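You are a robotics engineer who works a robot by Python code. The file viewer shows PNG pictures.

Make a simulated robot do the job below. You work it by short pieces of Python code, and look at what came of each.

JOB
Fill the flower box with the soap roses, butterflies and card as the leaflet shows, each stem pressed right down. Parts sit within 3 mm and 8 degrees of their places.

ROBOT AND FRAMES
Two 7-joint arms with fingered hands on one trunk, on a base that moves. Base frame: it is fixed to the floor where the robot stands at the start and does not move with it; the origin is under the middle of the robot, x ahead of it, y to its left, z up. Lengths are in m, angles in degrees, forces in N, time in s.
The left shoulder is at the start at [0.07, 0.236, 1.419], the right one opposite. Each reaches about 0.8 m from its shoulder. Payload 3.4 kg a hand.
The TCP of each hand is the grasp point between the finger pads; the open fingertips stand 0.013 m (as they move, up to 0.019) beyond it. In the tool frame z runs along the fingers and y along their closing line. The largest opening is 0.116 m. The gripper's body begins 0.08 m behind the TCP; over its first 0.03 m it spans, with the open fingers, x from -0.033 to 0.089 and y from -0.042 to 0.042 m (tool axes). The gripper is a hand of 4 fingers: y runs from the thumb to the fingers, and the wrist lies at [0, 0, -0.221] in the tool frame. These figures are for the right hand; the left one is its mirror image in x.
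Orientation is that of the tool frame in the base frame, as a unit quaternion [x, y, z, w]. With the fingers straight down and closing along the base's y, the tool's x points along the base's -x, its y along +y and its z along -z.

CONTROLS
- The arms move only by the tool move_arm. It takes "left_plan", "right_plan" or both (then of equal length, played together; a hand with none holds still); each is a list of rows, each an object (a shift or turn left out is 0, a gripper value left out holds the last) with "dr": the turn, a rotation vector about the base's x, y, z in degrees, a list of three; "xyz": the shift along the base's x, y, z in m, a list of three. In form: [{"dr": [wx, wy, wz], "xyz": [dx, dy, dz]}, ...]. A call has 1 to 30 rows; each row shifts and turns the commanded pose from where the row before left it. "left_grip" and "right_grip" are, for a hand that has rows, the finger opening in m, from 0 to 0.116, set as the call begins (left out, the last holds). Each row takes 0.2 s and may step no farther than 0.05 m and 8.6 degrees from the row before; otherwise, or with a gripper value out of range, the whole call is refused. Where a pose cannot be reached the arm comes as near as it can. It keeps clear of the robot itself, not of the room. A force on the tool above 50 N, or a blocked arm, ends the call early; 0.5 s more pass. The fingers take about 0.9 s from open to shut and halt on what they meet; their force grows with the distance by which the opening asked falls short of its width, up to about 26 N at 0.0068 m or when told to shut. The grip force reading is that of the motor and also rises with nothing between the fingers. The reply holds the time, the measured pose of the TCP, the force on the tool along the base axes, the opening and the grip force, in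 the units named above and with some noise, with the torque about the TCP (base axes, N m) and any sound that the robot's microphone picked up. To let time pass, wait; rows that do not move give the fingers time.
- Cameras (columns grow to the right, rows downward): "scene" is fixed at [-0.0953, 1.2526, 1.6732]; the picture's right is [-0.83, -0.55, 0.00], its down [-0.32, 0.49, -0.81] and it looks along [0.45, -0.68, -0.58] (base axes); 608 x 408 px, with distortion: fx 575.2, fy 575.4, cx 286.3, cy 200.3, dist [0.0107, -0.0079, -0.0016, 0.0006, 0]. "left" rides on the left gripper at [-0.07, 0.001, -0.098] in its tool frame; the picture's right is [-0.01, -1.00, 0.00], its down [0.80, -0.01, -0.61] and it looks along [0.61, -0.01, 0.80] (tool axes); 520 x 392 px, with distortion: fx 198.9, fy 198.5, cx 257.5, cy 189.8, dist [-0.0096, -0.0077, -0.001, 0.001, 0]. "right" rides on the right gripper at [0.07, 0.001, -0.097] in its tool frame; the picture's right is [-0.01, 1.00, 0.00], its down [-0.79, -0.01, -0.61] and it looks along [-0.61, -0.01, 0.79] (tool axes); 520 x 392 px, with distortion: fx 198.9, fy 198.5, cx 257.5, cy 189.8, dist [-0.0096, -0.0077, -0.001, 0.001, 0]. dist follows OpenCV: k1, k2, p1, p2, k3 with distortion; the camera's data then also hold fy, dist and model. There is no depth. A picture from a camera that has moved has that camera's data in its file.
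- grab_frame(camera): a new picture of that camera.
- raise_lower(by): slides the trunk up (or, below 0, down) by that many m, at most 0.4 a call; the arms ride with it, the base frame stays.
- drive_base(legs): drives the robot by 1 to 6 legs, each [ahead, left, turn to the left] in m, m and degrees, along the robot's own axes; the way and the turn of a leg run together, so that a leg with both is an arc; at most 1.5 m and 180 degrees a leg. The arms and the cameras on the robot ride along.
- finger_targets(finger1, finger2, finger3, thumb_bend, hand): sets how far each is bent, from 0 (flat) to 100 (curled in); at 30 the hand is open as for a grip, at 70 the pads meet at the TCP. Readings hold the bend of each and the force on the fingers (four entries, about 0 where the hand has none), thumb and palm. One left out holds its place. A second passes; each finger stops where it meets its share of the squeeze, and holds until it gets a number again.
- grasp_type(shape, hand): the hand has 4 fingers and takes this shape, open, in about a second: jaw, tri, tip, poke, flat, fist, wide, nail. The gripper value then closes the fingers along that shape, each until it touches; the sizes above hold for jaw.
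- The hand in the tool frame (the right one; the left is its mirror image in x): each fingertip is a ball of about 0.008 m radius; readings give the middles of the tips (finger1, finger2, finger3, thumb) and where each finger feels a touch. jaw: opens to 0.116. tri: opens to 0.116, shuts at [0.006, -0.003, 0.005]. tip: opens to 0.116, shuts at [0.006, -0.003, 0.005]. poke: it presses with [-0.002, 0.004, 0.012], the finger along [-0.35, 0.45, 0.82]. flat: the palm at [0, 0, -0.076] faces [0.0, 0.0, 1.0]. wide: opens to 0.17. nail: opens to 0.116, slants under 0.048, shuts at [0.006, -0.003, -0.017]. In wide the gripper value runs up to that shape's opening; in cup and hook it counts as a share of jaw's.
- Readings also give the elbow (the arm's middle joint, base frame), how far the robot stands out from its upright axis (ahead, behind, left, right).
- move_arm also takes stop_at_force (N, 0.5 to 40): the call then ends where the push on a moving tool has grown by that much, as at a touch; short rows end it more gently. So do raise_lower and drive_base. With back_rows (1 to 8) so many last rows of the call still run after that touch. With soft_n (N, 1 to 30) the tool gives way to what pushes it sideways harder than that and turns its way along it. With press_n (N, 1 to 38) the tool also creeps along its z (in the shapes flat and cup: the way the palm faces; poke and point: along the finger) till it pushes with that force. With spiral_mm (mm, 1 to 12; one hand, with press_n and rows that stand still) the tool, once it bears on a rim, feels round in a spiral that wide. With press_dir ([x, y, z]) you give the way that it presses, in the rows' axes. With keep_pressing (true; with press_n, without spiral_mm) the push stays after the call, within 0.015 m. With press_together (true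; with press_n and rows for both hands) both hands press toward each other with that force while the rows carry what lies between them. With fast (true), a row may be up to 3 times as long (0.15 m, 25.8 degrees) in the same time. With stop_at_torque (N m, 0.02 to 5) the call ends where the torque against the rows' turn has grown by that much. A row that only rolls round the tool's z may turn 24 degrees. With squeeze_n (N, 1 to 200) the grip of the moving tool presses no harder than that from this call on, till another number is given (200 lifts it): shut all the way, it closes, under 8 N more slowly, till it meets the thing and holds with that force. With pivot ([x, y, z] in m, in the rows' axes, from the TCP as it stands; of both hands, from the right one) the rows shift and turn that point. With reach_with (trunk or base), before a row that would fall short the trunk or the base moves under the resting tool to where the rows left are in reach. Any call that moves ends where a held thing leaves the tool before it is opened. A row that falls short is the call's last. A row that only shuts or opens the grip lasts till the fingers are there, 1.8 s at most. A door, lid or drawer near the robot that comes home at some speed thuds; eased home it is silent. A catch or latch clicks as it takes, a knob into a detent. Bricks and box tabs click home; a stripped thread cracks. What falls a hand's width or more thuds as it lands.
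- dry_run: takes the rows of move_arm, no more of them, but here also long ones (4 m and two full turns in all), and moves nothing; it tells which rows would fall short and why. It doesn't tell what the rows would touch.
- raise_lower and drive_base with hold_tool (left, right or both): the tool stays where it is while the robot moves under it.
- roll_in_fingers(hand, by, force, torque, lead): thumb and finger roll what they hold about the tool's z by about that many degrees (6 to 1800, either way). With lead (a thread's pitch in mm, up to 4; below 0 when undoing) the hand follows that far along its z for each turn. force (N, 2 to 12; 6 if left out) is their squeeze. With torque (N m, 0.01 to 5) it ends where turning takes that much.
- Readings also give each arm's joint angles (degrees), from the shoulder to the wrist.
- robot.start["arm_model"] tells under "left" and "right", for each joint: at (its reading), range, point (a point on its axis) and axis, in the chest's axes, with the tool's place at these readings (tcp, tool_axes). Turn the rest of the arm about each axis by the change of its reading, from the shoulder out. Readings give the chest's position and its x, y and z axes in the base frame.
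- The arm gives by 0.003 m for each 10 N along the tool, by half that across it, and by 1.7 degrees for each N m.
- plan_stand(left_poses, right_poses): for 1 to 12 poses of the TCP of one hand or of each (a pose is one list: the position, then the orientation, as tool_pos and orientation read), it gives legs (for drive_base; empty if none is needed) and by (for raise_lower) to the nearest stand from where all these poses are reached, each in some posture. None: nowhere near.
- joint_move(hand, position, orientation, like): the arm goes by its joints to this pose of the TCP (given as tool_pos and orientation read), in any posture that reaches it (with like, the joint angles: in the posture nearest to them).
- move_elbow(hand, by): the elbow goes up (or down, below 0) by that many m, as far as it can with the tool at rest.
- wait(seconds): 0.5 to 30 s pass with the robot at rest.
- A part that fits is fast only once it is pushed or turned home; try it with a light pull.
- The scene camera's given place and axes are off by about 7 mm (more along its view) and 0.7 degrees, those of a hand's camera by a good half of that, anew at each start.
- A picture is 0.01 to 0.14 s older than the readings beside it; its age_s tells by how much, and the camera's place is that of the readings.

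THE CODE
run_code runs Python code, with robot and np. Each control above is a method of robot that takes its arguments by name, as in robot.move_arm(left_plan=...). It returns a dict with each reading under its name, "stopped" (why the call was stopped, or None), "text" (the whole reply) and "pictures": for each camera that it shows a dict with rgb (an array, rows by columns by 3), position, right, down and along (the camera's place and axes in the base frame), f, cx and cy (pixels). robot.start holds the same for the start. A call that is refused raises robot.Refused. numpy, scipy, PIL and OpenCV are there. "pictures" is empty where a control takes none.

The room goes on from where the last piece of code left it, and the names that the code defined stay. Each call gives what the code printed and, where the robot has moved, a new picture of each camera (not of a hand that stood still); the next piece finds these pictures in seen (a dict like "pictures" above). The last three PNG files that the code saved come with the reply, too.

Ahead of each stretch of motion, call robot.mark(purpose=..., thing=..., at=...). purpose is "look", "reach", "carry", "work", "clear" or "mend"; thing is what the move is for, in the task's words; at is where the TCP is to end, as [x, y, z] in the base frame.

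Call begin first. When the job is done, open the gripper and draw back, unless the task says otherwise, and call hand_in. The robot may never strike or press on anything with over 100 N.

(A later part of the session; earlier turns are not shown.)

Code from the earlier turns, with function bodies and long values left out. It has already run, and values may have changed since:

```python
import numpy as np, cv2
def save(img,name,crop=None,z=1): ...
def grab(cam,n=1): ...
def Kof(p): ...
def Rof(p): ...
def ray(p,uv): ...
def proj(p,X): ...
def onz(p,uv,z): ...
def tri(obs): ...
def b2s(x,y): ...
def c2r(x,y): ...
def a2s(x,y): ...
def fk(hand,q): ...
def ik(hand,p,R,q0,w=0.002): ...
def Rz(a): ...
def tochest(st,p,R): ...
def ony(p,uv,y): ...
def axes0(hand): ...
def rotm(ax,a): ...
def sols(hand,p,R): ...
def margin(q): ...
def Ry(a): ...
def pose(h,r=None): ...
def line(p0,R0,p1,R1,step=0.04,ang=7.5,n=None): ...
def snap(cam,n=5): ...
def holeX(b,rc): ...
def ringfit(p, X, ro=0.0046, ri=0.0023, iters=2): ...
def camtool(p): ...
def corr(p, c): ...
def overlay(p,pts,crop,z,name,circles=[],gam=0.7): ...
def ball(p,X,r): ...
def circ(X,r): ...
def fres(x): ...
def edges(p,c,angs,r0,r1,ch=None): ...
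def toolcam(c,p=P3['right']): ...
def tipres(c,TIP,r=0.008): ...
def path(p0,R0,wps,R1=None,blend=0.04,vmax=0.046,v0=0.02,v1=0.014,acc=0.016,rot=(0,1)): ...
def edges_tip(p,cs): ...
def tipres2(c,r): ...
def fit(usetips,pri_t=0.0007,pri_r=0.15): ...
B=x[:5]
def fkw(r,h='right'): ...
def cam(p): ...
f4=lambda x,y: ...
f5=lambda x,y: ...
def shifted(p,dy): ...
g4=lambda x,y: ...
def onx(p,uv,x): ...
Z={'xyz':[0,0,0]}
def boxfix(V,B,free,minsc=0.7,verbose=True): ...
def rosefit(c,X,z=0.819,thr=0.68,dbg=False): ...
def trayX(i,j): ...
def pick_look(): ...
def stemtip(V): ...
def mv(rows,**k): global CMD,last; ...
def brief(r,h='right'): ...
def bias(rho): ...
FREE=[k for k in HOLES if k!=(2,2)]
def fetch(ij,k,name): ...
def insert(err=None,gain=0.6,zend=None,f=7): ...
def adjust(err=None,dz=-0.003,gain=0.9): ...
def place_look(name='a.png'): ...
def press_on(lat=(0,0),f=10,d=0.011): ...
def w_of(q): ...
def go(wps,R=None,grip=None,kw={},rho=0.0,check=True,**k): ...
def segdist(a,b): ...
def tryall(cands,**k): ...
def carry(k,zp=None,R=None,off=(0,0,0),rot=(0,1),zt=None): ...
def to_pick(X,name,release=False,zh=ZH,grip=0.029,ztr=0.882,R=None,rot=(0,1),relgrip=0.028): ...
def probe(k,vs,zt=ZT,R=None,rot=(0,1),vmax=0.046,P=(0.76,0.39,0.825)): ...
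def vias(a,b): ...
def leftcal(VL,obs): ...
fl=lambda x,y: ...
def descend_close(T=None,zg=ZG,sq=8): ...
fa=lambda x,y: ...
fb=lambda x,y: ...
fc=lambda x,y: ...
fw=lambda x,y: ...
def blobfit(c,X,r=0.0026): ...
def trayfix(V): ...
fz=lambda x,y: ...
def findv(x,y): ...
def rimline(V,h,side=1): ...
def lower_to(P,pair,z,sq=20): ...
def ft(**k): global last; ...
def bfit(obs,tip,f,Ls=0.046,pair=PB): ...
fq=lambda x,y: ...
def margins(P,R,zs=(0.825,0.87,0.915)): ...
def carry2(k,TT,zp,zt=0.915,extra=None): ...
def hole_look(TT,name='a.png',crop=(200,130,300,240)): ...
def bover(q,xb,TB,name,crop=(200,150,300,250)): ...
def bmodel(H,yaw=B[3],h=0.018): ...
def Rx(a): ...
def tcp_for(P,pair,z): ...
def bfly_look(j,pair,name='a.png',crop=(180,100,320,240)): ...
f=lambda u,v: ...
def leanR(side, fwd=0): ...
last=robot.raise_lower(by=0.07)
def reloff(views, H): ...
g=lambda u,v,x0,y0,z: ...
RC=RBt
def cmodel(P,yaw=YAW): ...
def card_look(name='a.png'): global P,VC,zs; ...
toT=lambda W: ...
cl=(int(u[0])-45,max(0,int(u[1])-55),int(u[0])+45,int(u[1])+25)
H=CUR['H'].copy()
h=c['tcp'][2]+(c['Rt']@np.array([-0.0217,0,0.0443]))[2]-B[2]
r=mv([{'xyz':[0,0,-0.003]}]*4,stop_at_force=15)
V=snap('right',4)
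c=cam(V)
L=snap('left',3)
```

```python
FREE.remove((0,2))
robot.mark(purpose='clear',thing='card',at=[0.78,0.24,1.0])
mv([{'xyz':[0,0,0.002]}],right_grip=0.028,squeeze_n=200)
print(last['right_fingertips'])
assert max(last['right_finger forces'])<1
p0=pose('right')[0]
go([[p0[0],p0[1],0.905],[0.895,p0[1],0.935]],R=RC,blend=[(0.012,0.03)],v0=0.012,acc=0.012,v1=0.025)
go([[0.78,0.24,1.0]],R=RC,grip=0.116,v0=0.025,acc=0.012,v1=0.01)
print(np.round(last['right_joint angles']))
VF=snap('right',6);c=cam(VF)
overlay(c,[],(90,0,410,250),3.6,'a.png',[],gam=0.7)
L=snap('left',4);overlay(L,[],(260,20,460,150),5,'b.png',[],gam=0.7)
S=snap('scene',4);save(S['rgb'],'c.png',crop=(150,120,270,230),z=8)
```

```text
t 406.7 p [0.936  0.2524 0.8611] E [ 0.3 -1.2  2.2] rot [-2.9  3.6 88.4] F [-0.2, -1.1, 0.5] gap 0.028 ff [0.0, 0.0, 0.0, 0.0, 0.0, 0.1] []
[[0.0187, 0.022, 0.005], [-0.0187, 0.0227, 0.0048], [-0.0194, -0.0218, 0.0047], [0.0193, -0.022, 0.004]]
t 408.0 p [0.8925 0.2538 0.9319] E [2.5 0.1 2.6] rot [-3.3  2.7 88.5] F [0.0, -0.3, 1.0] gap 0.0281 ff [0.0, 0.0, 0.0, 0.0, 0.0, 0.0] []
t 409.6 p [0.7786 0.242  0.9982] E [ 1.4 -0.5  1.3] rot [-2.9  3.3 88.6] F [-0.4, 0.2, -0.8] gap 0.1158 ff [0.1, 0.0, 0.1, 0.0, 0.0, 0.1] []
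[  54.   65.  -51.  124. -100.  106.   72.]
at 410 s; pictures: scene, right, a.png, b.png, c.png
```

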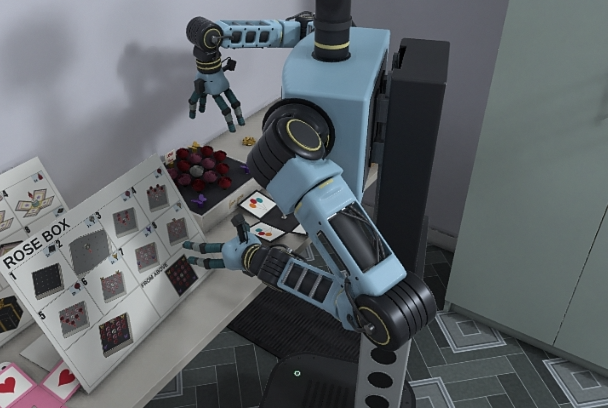

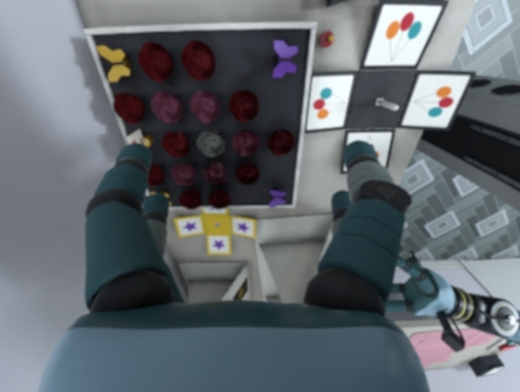

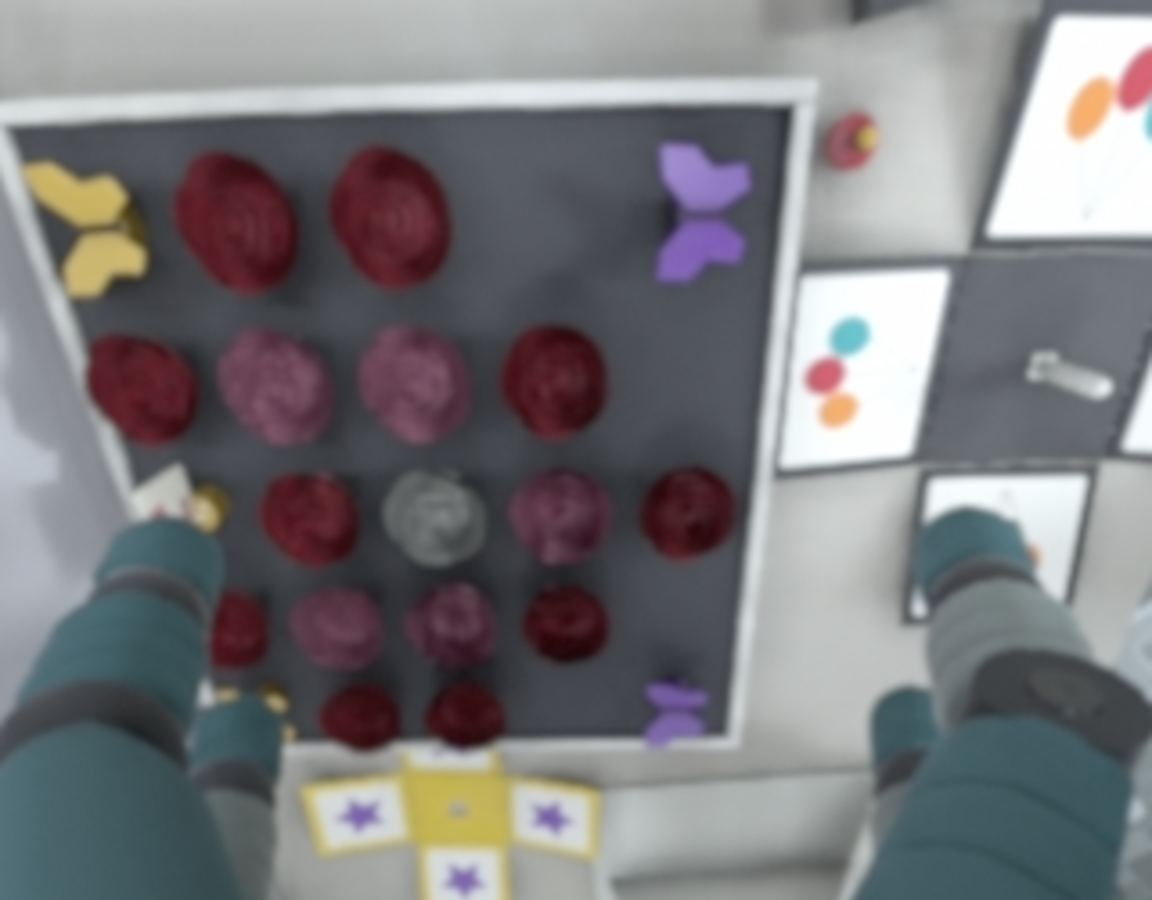

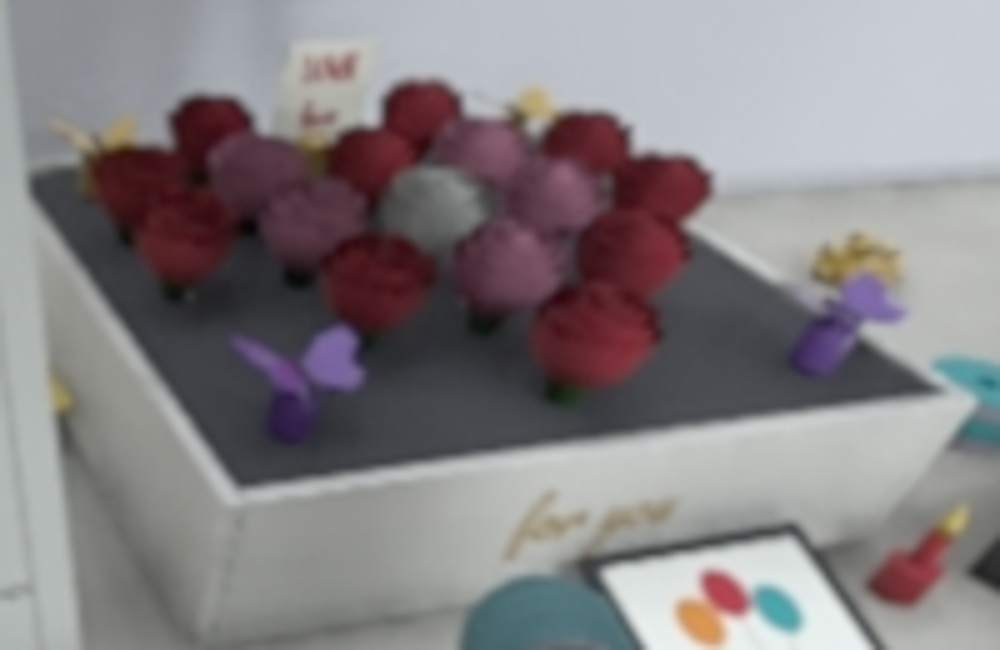

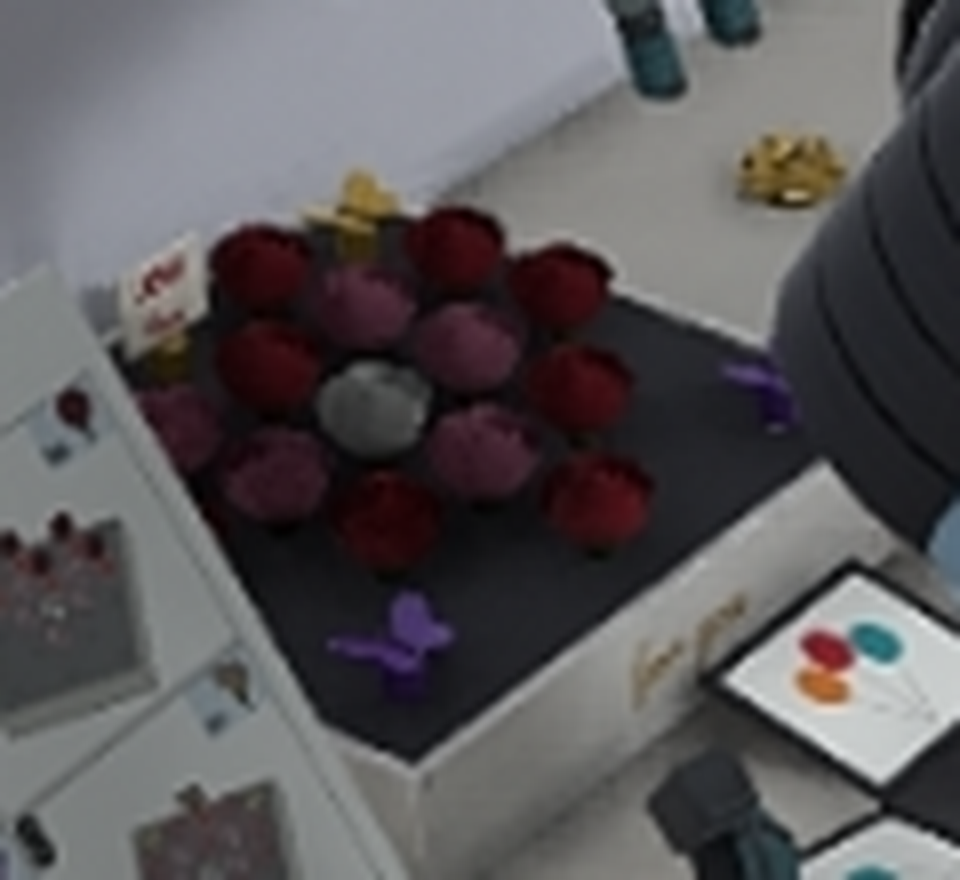

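```python
ROSES=[(0,1),(0,3)]+[(r,cc) for r in (1,2) for cc in range(5)]+[(3,1),(3,2),(3,3),(4,2)]
C=[circ(holeX(B,k)+[0,0,0.027],0.0175) for k in ROSES]
for k in [(0,0),(0,4),(4,0),(4,4)]: C+=bmodel(holeX(B,k),B[3],0.0206)
C+=cmodel(holeX(B,(0,2)),B[3])
overlay(cam(VF),[],(80,15,330,225),4.4,'a.png',C,gam=0.7)
# side view, aligned on the two purple posts
L2=dict(L);du=proj(L,holeX(B,(4,0)))[0]-np.array([317.15,106.35]);L2['cx']=L['cx']-du[0];L2['cy']=L['cy']-du[1]
C=[circ(holeX(B,k)+[0,0,0.0306],0.014) for k in ROSES]+[circ(holeX(B,k),0.007) for k in [(4,0),(4,4),(0,0)]]+cmodel(holeX(B,(0,2)),B[3])
overlay(L2,[],(260,20,460,130),5.5,'b.png',C,gam=0.7)
overlay(L,[],(40,60,260,240),5,'c.png',[],gam=0.7)
```

```text
at 410 s; pictures: a.png, b.png, c.png
```

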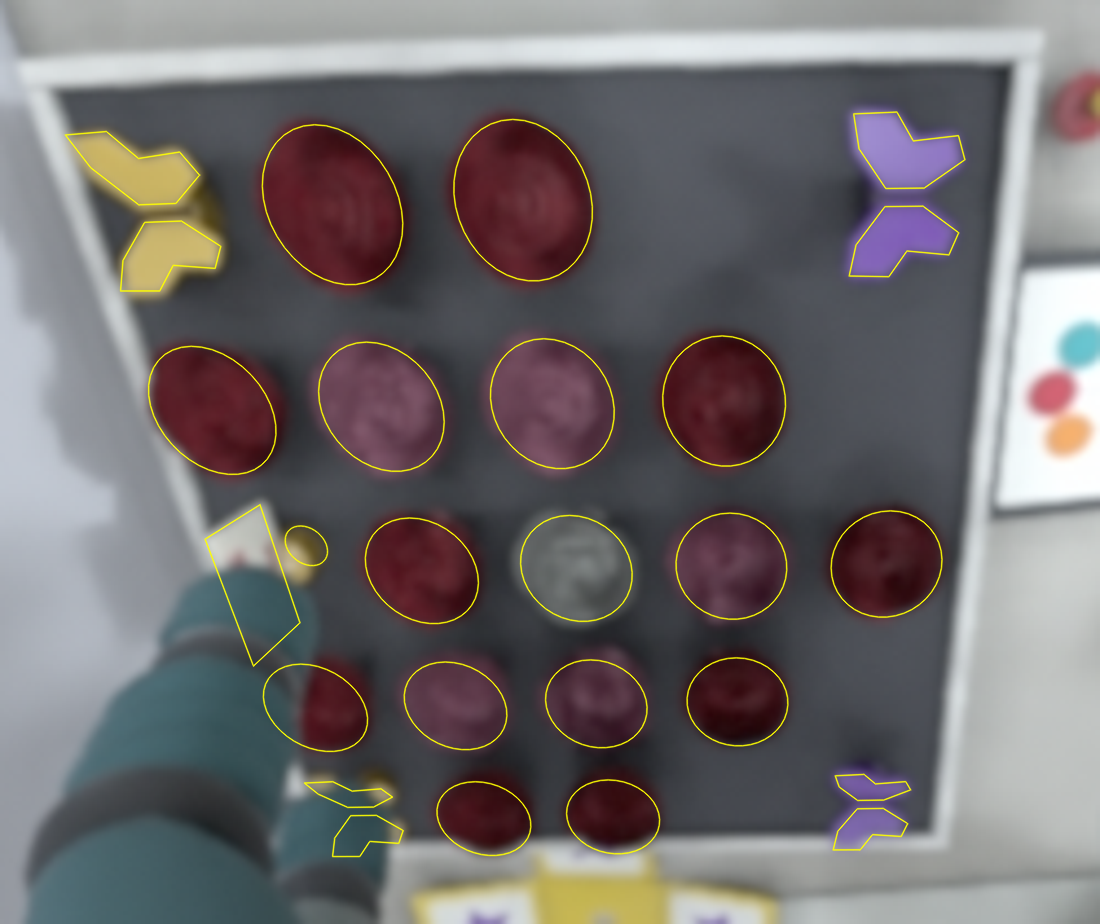

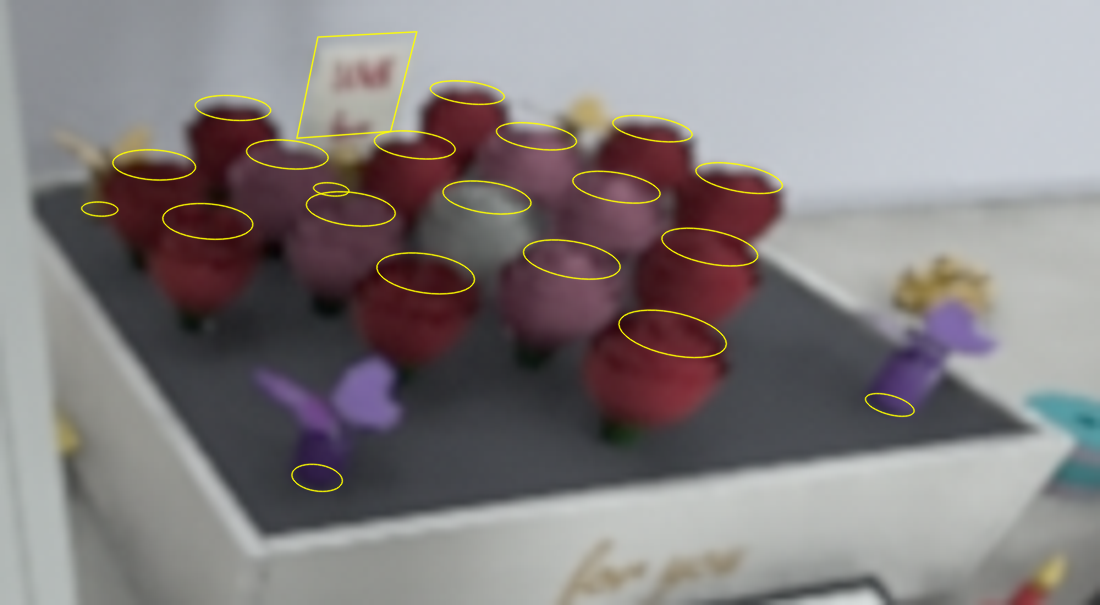

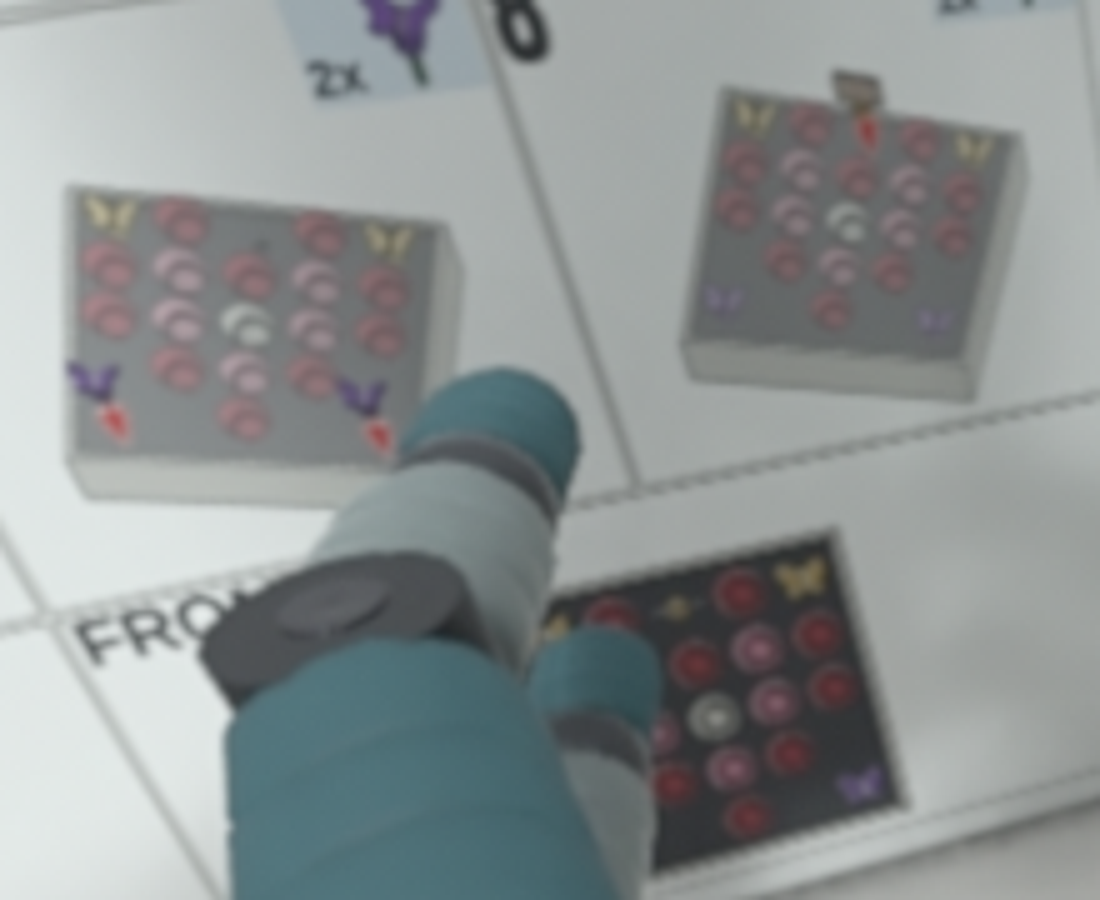

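Request:
hand_in()

```text
Handed in.
```

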